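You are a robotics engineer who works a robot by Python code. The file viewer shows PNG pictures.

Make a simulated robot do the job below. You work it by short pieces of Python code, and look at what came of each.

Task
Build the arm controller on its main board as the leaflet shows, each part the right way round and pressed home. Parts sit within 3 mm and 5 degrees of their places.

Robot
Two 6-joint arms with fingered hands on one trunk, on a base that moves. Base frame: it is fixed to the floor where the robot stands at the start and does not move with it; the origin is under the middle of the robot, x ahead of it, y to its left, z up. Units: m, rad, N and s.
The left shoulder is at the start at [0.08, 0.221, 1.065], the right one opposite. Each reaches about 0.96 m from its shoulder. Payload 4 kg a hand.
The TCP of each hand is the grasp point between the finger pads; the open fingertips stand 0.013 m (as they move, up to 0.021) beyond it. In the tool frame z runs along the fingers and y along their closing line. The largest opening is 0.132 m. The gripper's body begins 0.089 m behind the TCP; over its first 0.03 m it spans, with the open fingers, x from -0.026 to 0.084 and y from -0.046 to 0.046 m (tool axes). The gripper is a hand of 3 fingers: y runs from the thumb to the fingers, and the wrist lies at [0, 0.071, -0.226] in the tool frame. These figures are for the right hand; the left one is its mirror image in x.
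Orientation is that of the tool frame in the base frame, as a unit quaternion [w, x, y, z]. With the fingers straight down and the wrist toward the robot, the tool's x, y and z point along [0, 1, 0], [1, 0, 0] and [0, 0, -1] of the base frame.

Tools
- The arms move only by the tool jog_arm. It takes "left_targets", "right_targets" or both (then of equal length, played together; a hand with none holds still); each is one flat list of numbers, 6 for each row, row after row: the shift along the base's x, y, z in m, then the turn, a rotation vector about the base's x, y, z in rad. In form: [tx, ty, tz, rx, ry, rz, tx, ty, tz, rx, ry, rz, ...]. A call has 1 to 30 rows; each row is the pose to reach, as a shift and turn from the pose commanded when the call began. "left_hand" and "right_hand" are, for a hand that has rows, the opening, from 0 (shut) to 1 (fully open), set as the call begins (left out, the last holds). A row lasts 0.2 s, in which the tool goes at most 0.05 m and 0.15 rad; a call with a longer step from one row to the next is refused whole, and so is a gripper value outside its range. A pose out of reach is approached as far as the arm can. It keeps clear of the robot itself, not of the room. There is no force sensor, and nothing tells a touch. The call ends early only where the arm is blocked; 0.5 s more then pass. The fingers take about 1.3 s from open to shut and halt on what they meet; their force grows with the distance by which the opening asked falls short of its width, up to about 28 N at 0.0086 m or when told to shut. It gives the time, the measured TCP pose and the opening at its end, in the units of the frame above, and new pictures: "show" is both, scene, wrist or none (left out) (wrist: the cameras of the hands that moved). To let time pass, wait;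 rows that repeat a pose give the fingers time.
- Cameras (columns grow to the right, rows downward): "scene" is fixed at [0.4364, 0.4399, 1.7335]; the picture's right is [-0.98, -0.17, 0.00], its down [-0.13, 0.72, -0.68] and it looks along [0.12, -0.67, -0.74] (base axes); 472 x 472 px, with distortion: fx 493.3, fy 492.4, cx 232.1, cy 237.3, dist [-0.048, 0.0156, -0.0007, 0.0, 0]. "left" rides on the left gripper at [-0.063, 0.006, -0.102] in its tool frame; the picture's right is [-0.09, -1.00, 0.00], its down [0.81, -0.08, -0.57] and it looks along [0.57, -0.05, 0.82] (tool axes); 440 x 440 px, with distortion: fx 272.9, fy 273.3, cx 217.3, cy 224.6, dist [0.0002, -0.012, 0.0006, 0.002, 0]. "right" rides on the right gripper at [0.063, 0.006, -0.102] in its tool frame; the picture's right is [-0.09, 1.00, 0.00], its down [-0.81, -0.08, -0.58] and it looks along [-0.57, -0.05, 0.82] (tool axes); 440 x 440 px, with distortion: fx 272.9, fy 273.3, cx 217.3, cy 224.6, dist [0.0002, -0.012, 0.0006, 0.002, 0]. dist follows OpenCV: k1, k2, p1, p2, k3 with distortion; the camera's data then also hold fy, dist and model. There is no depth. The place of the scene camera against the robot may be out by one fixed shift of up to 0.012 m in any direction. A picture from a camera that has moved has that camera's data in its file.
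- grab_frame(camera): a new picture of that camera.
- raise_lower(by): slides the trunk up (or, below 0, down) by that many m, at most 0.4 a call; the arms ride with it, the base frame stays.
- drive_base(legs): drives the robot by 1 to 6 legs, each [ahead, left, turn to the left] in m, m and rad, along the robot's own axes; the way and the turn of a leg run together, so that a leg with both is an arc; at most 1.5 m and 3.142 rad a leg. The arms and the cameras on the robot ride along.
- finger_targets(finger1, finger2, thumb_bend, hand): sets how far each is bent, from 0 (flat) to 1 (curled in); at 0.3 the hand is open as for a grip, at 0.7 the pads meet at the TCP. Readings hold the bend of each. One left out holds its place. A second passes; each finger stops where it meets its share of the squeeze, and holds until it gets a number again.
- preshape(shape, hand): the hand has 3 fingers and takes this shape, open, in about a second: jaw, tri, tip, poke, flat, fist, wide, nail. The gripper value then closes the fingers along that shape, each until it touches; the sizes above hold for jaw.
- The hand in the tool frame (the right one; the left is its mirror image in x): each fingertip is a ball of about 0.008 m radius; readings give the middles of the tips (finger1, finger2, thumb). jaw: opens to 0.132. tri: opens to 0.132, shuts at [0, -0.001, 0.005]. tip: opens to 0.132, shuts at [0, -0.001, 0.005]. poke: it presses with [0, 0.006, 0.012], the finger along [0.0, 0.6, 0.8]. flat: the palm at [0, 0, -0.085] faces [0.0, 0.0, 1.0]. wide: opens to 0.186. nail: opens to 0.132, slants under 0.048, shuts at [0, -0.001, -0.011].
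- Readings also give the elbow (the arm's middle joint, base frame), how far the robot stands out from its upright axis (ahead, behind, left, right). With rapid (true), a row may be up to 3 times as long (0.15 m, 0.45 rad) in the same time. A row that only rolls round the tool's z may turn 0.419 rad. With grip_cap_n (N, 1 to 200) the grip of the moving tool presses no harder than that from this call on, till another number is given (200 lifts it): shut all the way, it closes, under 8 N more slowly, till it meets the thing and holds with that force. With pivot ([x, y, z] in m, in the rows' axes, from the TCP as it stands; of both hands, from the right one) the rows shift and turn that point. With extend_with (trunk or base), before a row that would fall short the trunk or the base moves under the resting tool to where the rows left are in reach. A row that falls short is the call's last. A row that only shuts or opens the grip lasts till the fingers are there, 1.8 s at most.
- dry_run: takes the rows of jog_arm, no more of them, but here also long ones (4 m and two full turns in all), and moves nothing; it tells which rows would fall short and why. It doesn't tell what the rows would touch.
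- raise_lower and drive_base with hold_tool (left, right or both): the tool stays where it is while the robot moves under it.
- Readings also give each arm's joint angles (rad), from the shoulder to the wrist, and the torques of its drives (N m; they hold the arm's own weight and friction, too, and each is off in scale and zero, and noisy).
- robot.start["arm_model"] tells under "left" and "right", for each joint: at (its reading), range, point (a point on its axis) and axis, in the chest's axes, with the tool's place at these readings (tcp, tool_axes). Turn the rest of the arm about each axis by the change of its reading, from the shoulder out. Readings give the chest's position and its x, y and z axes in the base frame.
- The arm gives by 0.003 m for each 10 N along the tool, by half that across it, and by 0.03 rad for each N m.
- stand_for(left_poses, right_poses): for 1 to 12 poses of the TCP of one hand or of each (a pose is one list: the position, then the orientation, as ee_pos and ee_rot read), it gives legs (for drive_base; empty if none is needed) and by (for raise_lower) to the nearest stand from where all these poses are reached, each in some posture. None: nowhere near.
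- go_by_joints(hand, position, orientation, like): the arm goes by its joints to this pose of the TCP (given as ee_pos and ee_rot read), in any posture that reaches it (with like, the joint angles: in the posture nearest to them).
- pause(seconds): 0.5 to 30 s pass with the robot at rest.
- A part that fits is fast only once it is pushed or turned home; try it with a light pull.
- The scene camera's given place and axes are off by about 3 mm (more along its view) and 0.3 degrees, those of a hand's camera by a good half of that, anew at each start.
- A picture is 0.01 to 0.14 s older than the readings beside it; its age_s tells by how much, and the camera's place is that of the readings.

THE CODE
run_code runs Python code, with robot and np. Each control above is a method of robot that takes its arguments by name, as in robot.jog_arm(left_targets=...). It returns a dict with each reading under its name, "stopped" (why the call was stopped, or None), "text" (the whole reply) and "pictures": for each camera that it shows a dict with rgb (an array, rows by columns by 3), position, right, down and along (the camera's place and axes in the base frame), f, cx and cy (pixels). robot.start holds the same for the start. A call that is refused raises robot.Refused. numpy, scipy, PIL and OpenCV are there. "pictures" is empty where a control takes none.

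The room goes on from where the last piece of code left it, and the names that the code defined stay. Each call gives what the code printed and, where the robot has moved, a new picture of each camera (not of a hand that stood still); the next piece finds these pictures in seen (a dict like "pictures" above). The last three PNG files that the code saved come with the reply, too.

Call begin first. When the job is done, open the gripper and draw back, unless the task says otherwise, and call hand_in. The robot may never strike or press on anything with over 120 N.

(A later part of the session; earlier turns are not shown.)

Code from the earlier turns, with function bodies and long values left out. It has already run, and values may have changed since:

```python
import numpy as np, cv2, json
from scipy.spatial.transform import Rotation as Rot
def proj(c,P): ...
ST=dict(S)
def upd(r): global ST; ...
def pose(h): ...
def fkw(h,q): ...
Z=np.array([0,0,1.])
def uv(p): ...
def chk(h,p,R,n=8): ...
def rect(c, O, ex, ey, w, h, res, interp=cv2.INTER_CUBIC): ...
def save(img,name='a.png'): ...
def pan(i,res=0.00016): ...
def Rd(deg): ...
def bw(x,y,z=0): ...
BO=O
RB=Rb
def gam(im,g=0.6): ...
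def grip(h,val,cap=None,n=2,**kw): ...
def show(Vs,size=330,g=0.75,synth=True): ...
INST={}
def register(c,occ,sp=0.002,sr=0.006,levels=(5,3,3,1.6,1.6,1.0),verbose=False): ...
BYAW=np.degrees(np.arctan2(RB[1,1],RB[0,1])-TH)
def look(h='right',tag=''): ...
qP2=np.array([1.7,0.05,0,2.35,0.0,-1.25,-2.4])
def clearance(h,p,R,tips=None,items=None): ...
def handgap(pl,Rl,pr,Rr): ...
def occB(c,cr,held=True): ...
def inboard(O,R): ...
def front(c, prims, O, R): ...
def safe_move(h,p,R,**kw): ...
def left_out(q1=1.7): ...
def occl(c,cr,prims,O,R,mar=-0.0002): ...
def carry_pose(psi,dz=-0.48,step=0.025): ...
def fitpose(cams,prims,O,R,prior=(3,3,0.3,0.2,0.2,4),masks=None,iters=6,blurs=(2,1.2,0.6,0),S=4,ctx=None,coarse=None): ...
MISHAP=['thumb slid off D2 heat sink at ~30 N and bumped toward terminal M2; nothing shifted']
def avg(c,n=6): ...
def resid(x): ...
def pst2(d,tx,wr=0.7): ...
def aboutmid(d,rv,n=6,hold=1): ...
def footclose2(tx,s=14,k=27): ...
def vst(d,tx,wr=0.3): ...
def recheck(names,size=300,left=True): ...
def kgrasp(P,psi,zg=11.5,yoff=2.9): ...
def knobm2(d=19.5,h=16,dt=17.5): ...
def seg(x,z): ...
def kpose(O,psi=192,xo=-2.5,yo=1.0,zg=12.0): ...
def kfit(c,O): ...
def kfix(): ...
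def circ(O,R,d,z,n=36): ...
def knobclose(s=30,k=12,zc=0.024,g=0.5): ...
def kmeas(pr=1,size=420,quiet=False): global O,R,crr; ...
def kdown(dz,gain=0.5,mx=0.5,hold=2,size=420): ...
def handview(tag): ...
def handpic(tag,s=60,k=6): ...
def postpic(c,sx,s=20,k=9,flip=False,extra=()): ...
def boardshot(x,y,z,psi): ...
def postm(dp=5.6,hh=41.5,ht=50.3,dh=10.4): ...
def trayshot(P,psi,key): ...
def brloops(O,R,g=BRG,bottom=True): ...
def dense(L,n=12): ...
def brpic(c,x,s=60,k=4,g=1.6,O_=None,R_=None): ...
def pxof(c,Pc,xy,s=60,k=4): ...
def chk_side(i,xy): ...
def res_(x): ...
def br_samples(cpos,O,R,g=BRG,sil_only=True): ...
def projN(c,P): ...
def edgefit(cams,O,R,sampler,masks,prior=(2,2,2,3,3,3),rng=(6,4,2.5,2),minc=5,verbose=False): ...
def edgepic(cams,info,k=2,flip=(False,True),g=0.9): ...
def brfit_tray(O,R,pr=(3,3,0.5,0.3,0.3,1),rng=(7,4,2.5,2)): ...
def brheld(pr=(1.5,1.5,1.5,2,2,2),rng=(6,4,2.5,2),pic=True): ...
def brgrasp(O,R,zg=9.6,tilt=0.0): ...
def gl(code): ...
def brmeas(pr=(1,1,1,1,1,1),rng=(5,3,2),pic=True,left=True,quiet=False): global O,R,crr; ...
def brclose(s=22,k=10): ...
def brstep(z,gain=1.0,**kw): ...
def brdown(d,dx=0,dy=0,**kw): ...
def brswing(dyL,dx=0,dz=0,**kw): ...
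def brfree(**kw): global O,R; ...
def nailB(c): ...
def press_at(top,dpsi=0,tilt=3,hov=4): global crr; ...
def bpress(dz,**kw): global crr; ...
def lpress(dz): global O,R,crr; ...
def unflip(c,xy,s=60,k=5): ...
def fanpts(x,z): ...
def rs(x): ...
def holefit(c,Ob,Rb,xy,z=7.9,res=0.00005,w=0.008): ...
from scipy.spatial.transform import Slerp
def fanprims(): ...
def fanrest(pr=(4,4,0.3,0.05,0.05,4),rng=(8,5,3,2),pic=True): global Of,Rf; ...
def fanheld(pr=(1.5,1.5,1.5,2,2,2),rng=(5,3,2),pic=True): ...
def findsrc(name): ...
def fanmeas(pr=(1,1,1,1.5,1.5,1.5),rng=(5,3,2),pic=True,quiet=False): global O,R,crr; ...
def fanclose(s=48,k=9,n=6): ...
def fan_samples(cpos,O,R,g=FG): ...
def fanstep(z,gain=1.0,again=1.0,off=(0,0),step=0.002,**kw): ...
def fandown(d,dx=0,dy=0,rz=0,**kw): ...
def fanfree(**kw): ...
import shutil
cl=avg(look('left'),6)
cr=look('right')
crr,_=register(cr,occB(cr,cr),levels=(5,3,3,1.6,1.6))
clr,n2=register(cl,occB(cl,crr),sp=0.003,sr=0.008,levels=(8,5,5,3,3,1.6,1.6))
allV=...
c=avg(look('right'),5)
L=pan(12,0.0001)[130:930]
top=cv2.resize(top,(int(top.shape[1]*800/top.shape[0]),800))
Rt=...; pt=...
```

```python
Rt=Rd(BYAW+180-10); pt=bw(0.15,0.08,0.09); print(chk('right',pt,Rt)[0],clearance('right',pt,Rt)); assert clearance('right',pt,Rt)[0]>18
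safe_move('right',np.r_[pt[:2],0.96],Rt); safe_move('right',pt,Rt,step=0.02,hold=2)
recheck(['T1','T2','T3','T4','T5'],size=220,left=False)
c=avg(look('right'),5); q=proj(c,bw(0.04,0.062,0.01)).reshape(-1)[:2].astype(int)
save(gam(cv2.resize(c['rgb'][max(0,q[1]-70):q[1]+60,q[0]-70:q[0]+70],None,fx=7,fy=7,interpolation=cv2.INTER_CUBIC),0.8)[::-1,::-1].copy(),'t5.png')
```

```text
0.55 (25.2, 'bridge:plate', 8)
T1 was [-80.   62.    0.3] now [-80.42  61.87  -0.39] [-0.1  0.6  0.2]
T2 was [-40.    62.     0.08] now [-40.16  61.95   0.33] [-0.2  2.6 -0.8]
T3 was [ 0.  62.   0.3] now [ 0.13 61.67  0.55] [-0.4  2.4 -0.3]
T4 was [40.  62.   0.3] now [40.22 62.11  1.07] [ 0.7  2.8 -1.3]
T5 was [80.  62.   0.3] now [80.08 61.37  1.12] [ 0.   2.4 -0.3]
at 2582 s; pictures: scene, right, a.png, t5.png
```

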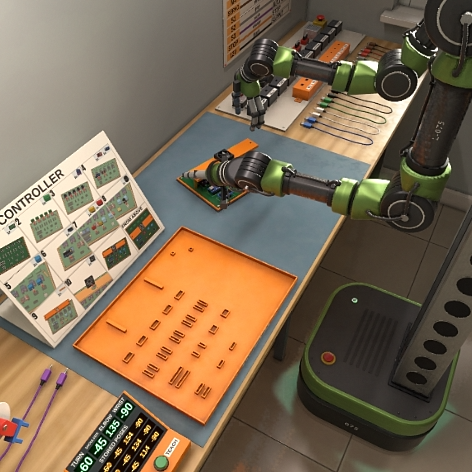

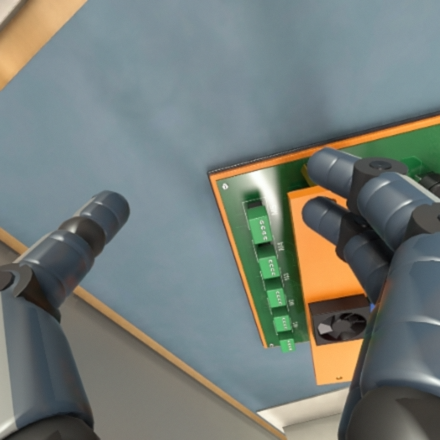

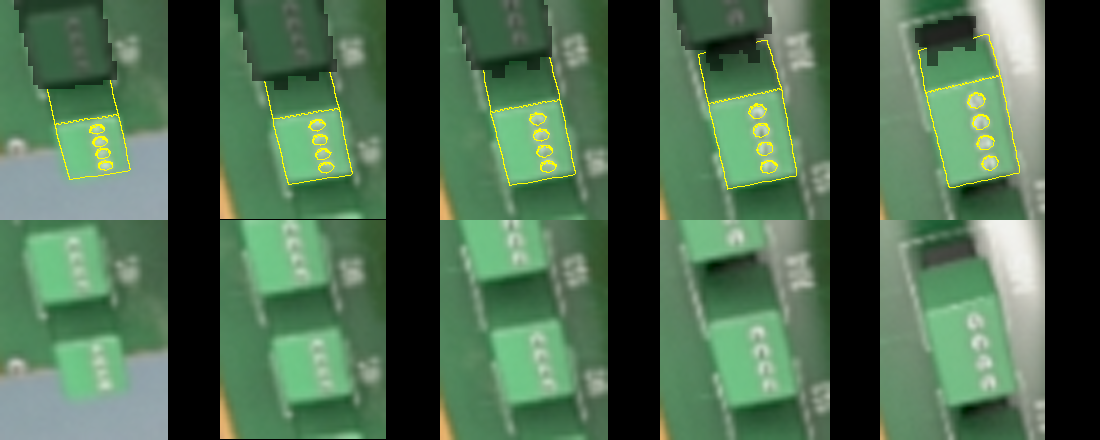

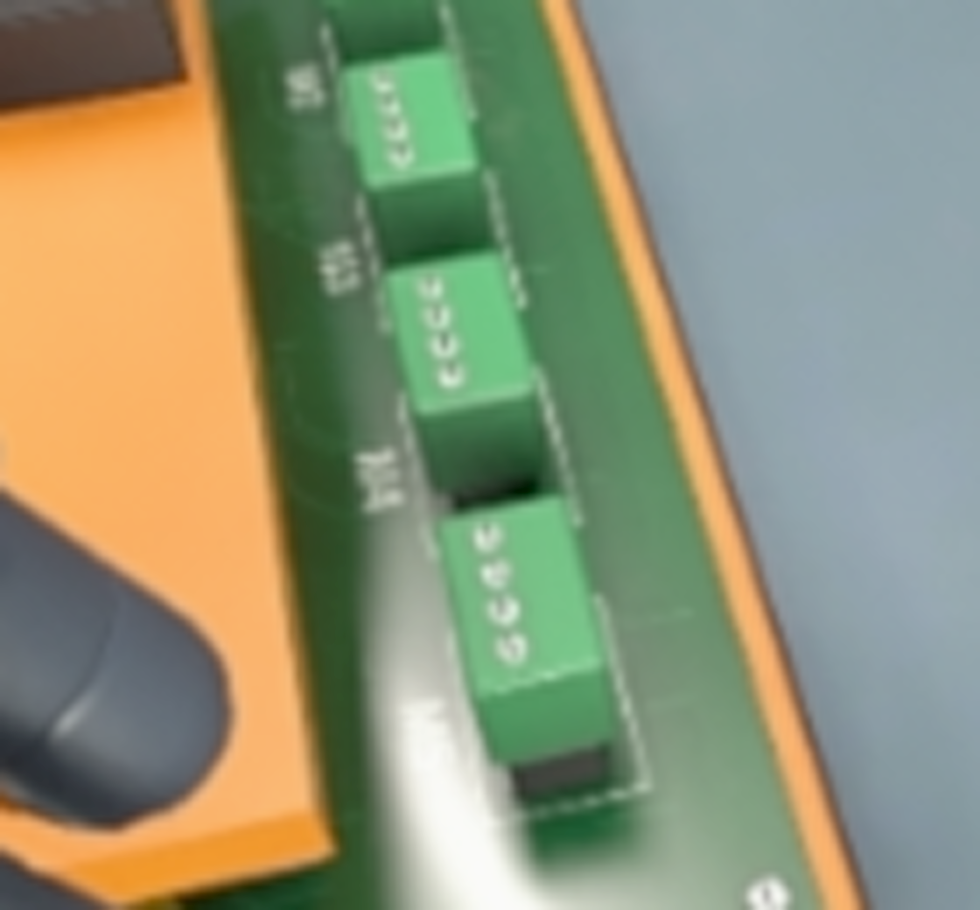

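```python
cr=avg(look('right'),4); crr,n1=register(cr,occB(cr,cr),levels=(5,3,3,1.6,1.6))
for name in ['T1','T2','T3','T4','T5']:
    prims,O0,Rp=INST.pop(name)
    try:
        O1,R1=BO+RB@O0,RB@Rp; ms=[occl(crr,crr,prims,O1,R1)|front(crr,prims,O1,R1)]
        O1,R1,x,sd,Vs=fitpose([crr],prims,O1,R1,prior=(0.02,1,1.5,0.02,0.02,1),masks=ms,iters=7,blurs=(1.2,0.8,0.5,0),S=5,coarse=False)
        b,a=inboard(O1,R1@Rp.T); print(name,np.round(b,2),np.round(a,1))
    finally: INST[name]=(prims,O0,Rp)
# top view of the whole board
Rt=Rd(BYAW+180); pt=bw(0.03,0.0,0.215); print(chk('right',pt,Rt)[0],handgap(*pose('left'),pt,Rt))
safe_move('right',np.r_[pose('right')[0][:2],0.97],pose('right')[1]); grip('right',1.0,n=4)
Rt=Rd(BYAW+180)@Rot.from_rotvec([0,np.radians(20),0]).as_matrix(); pt=bw(-0.02,0.0,0.20); m_=chk('right',pt,Rt)[0]; hg=handgap(*pose('left'),pt,Rt); print(m_,hg)
if m_<0.05 or hg<20: Rt=Rd(BYAW+180); pt=bw(0.04,0.0,0.215)
safe_move('right',pt,Rt,hold=2)
c=avg(look('right'),5)
top=rect(c,bw(0,0,0.02),RB[:,0],RB[:,1],0.29,0.215,0.00031); L=cv2.resize(pan(12,0.0001)[130:930],None,fx=top.shape[0]/800,fy=top.shape[0]/800); L=L[:top.shape[0]]
save(np.hstack([top[:L.shape[0]],L]),'top2.png')
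```

```text
T1 [-80.03  61.97  -0.32] [-0.  -0.   0.2]
T2 [-39.91  62.07   0.16] [ 0.   0.  -0.6]
T3 [-0.23 61.83 -0.15] [ 0.   0.  -0.3]
T4 [39.73 61.79 -0.11] [ 0.   0.  -0.5]
T5 [79.18 61.37 -0.75] [ 0.   0.  -0.6]
0.51 128.7
0.45 68.7
at 2586 s; pictures: scene, right, top2.png
```

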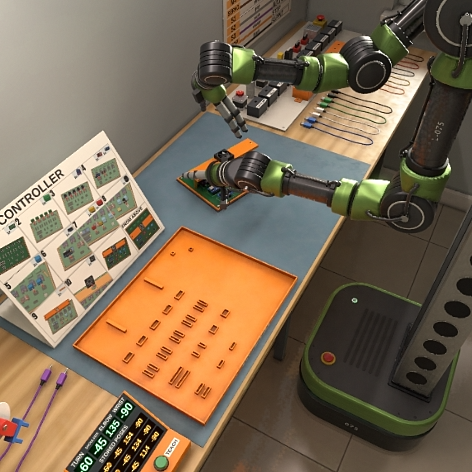

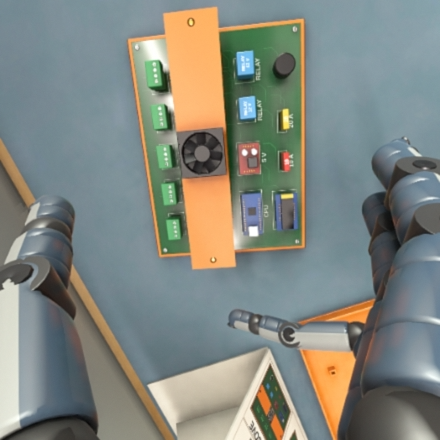

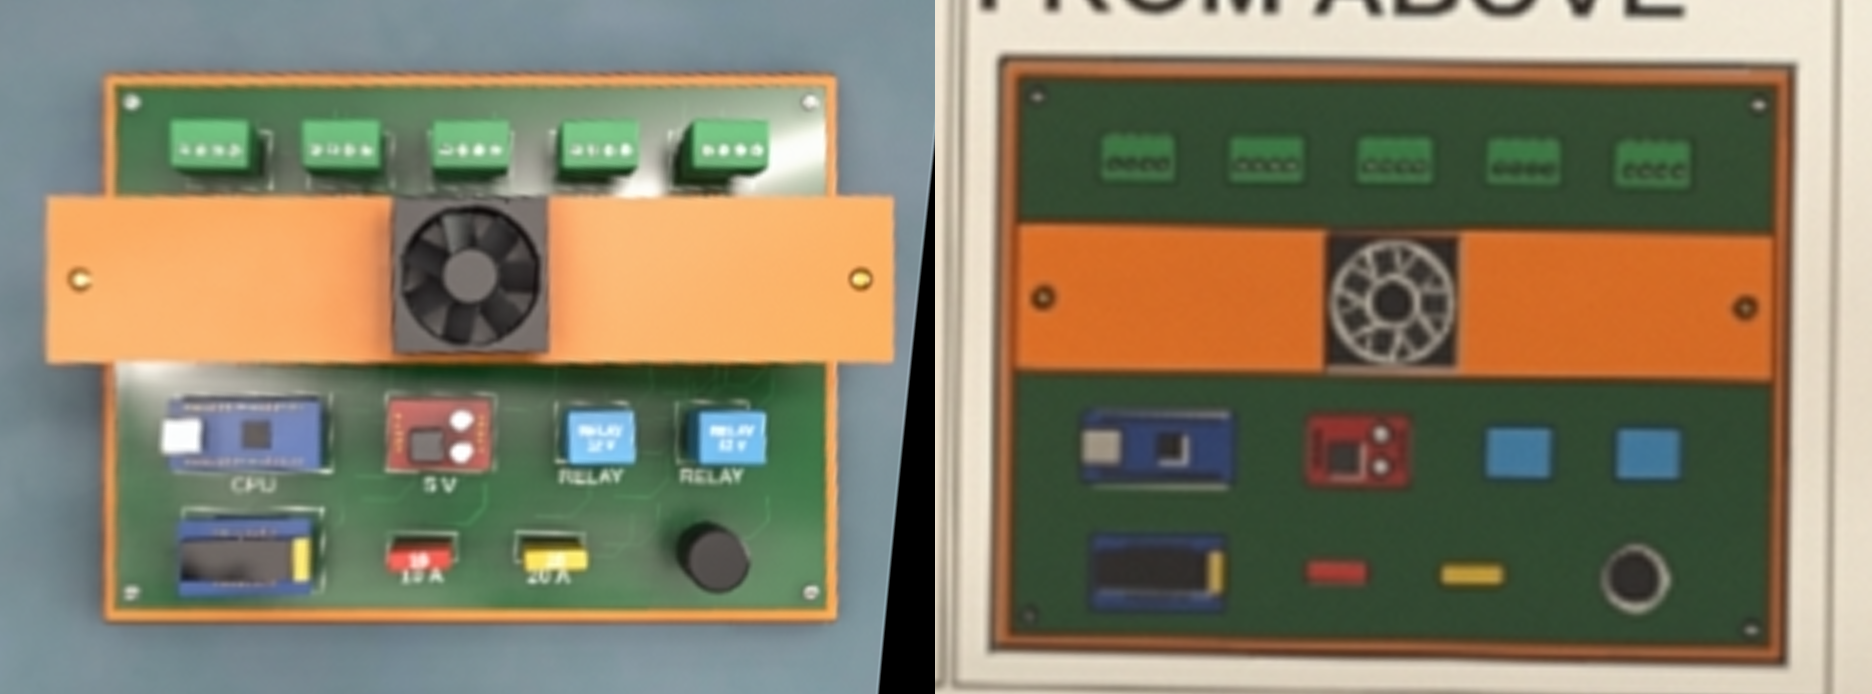

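```python
carry_pose(165,dz=-0.42)
p,R_=pose('left'); q=qP2.copy(); q[0]=0.0; p2,R2=fkw('left',q)
sl=Slerp([0,1],Rot.from_matrix([R_,R2])); p1=p+Z*(0.08 if p[2]<0.93 else 0)
cs=[clearance('left',p+Z*z,R_)[0] for z in (0,0.04,0.08)]+[clearance('left',p1+(p2-p1)*s,sl(s).as_matrix())[0] for s in np.linspace(0,1,8)]
hg=[handgap(p1+(p2-p1)*s,sl(s).as_matrix(),*pose('right')) for s in np.linspace(0,1,8)]; print(min(cs),min(hg))
assert min(cs)>15 and min(hg)>15
left_out()
upd(robot.pause(seconds=3))
s1=robot.grab_frame(camera='scene')['pictures']['scene']['rgb']; s0=robot.start['pictures']['scene']['rgb']
save(np.hstack([cv2.resize(s,None,fx=2,fy=2,interpolation=cv2.INTER_CUBIC) for s in (s0,s1)]),'room.png')
print(ST['right_grip_width'],ST['left_grip_width'],np.round(pose('right')[0],3),np.round(pose('left')[0],3),MISHAP)
```

```text
42.2 179.9
0.1321 0.1833 [ 0.463 -0.774  1.04 ] [0.358 0.153 1.165] ['thumb slid off D2 heat sink at ~30 N and bumped toward terminal M2; nothing shifted', 'first relay tipped out of its socket onto the board on release (before being pressed); picked up again', 'first relay tipped in its socket mouth several more times between the open fingers before it was pressed home', 'yellow fuse leaned in its slot (up to 29 deg) before it was pressed home', 'red fuse: fingers oscillated at a firmer pinch and swung it out of the slot mouth and back (not dropped)', 'bridge slipped out of a shallow grip and dropped about 1 cm onto the tray']
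at 2600 s; pictures: scene, right, left, room.png
```

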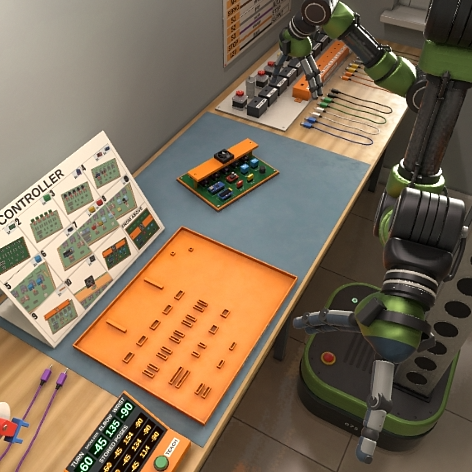

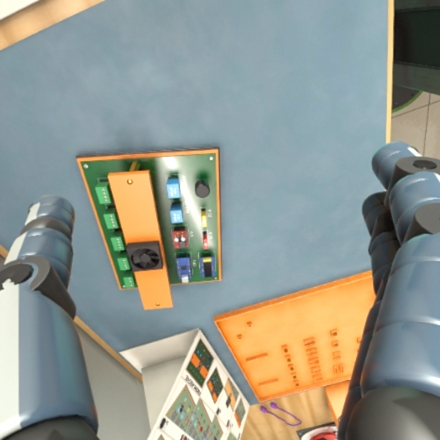

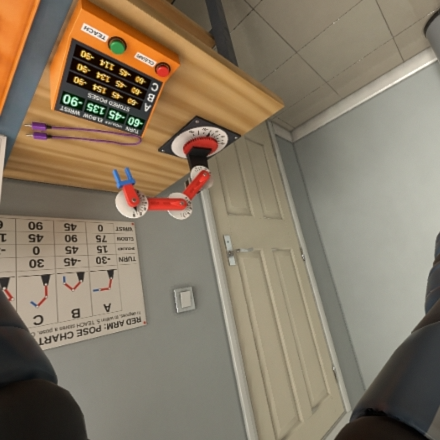

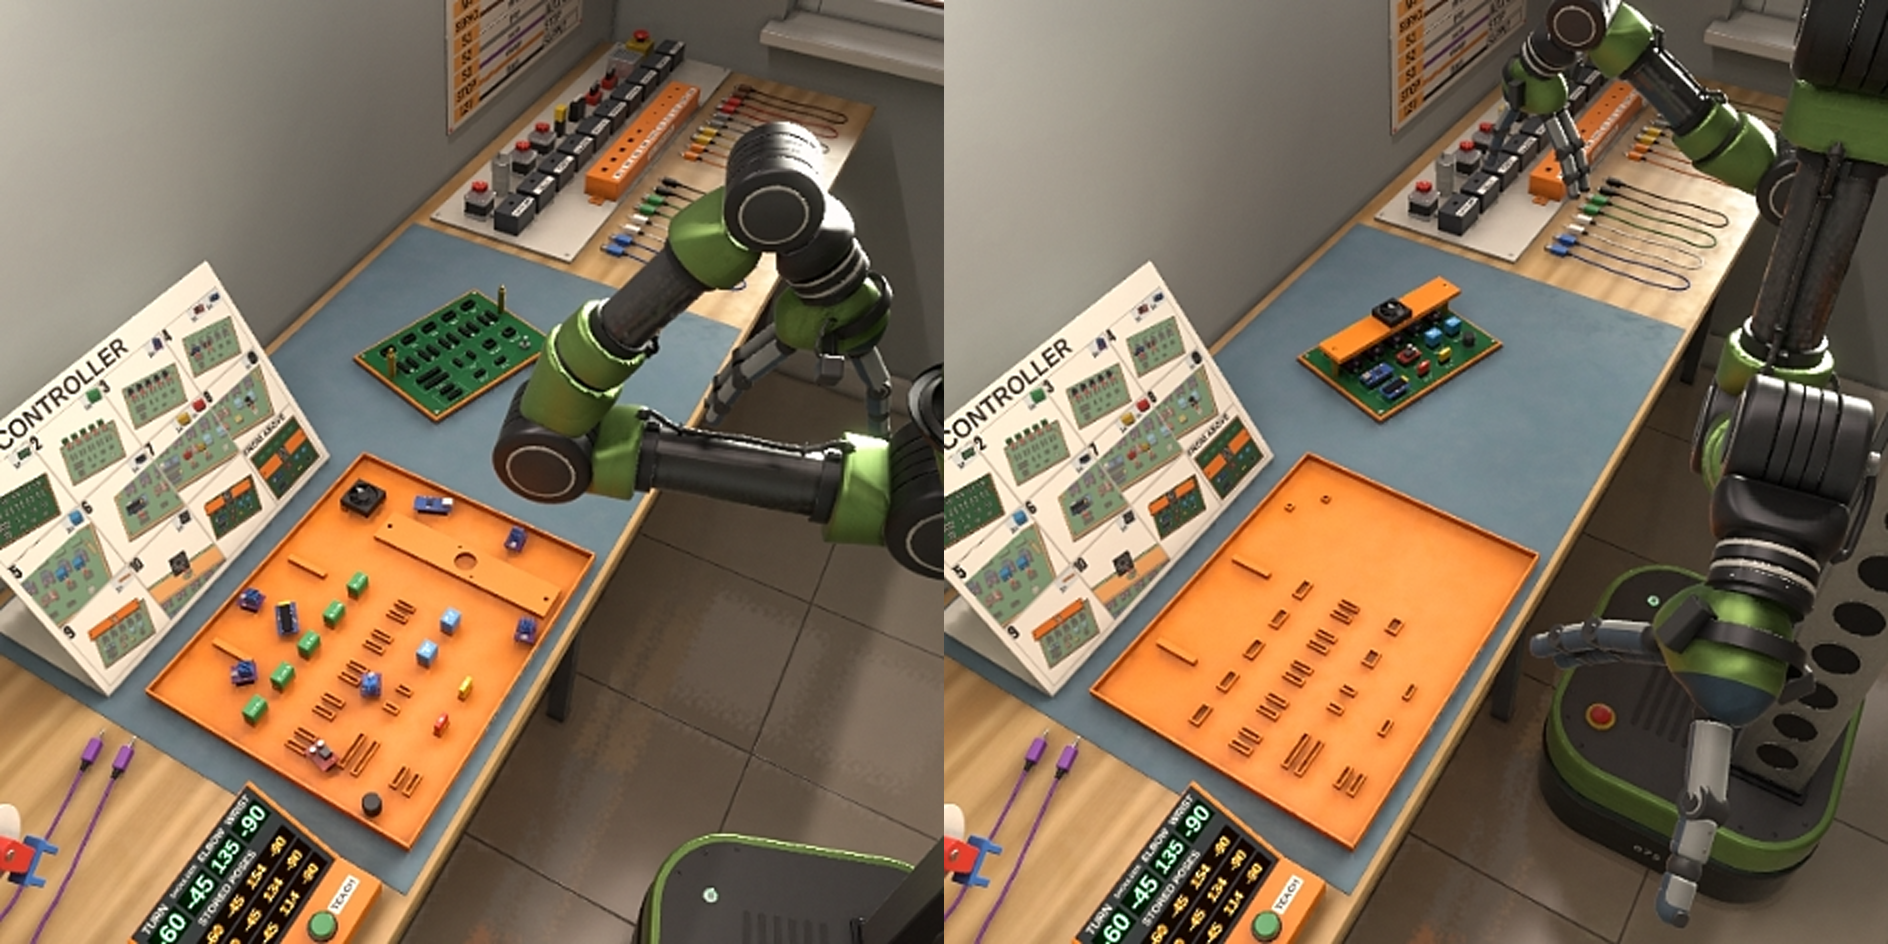

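Request:
hand_in()

```text
Handed in.
```

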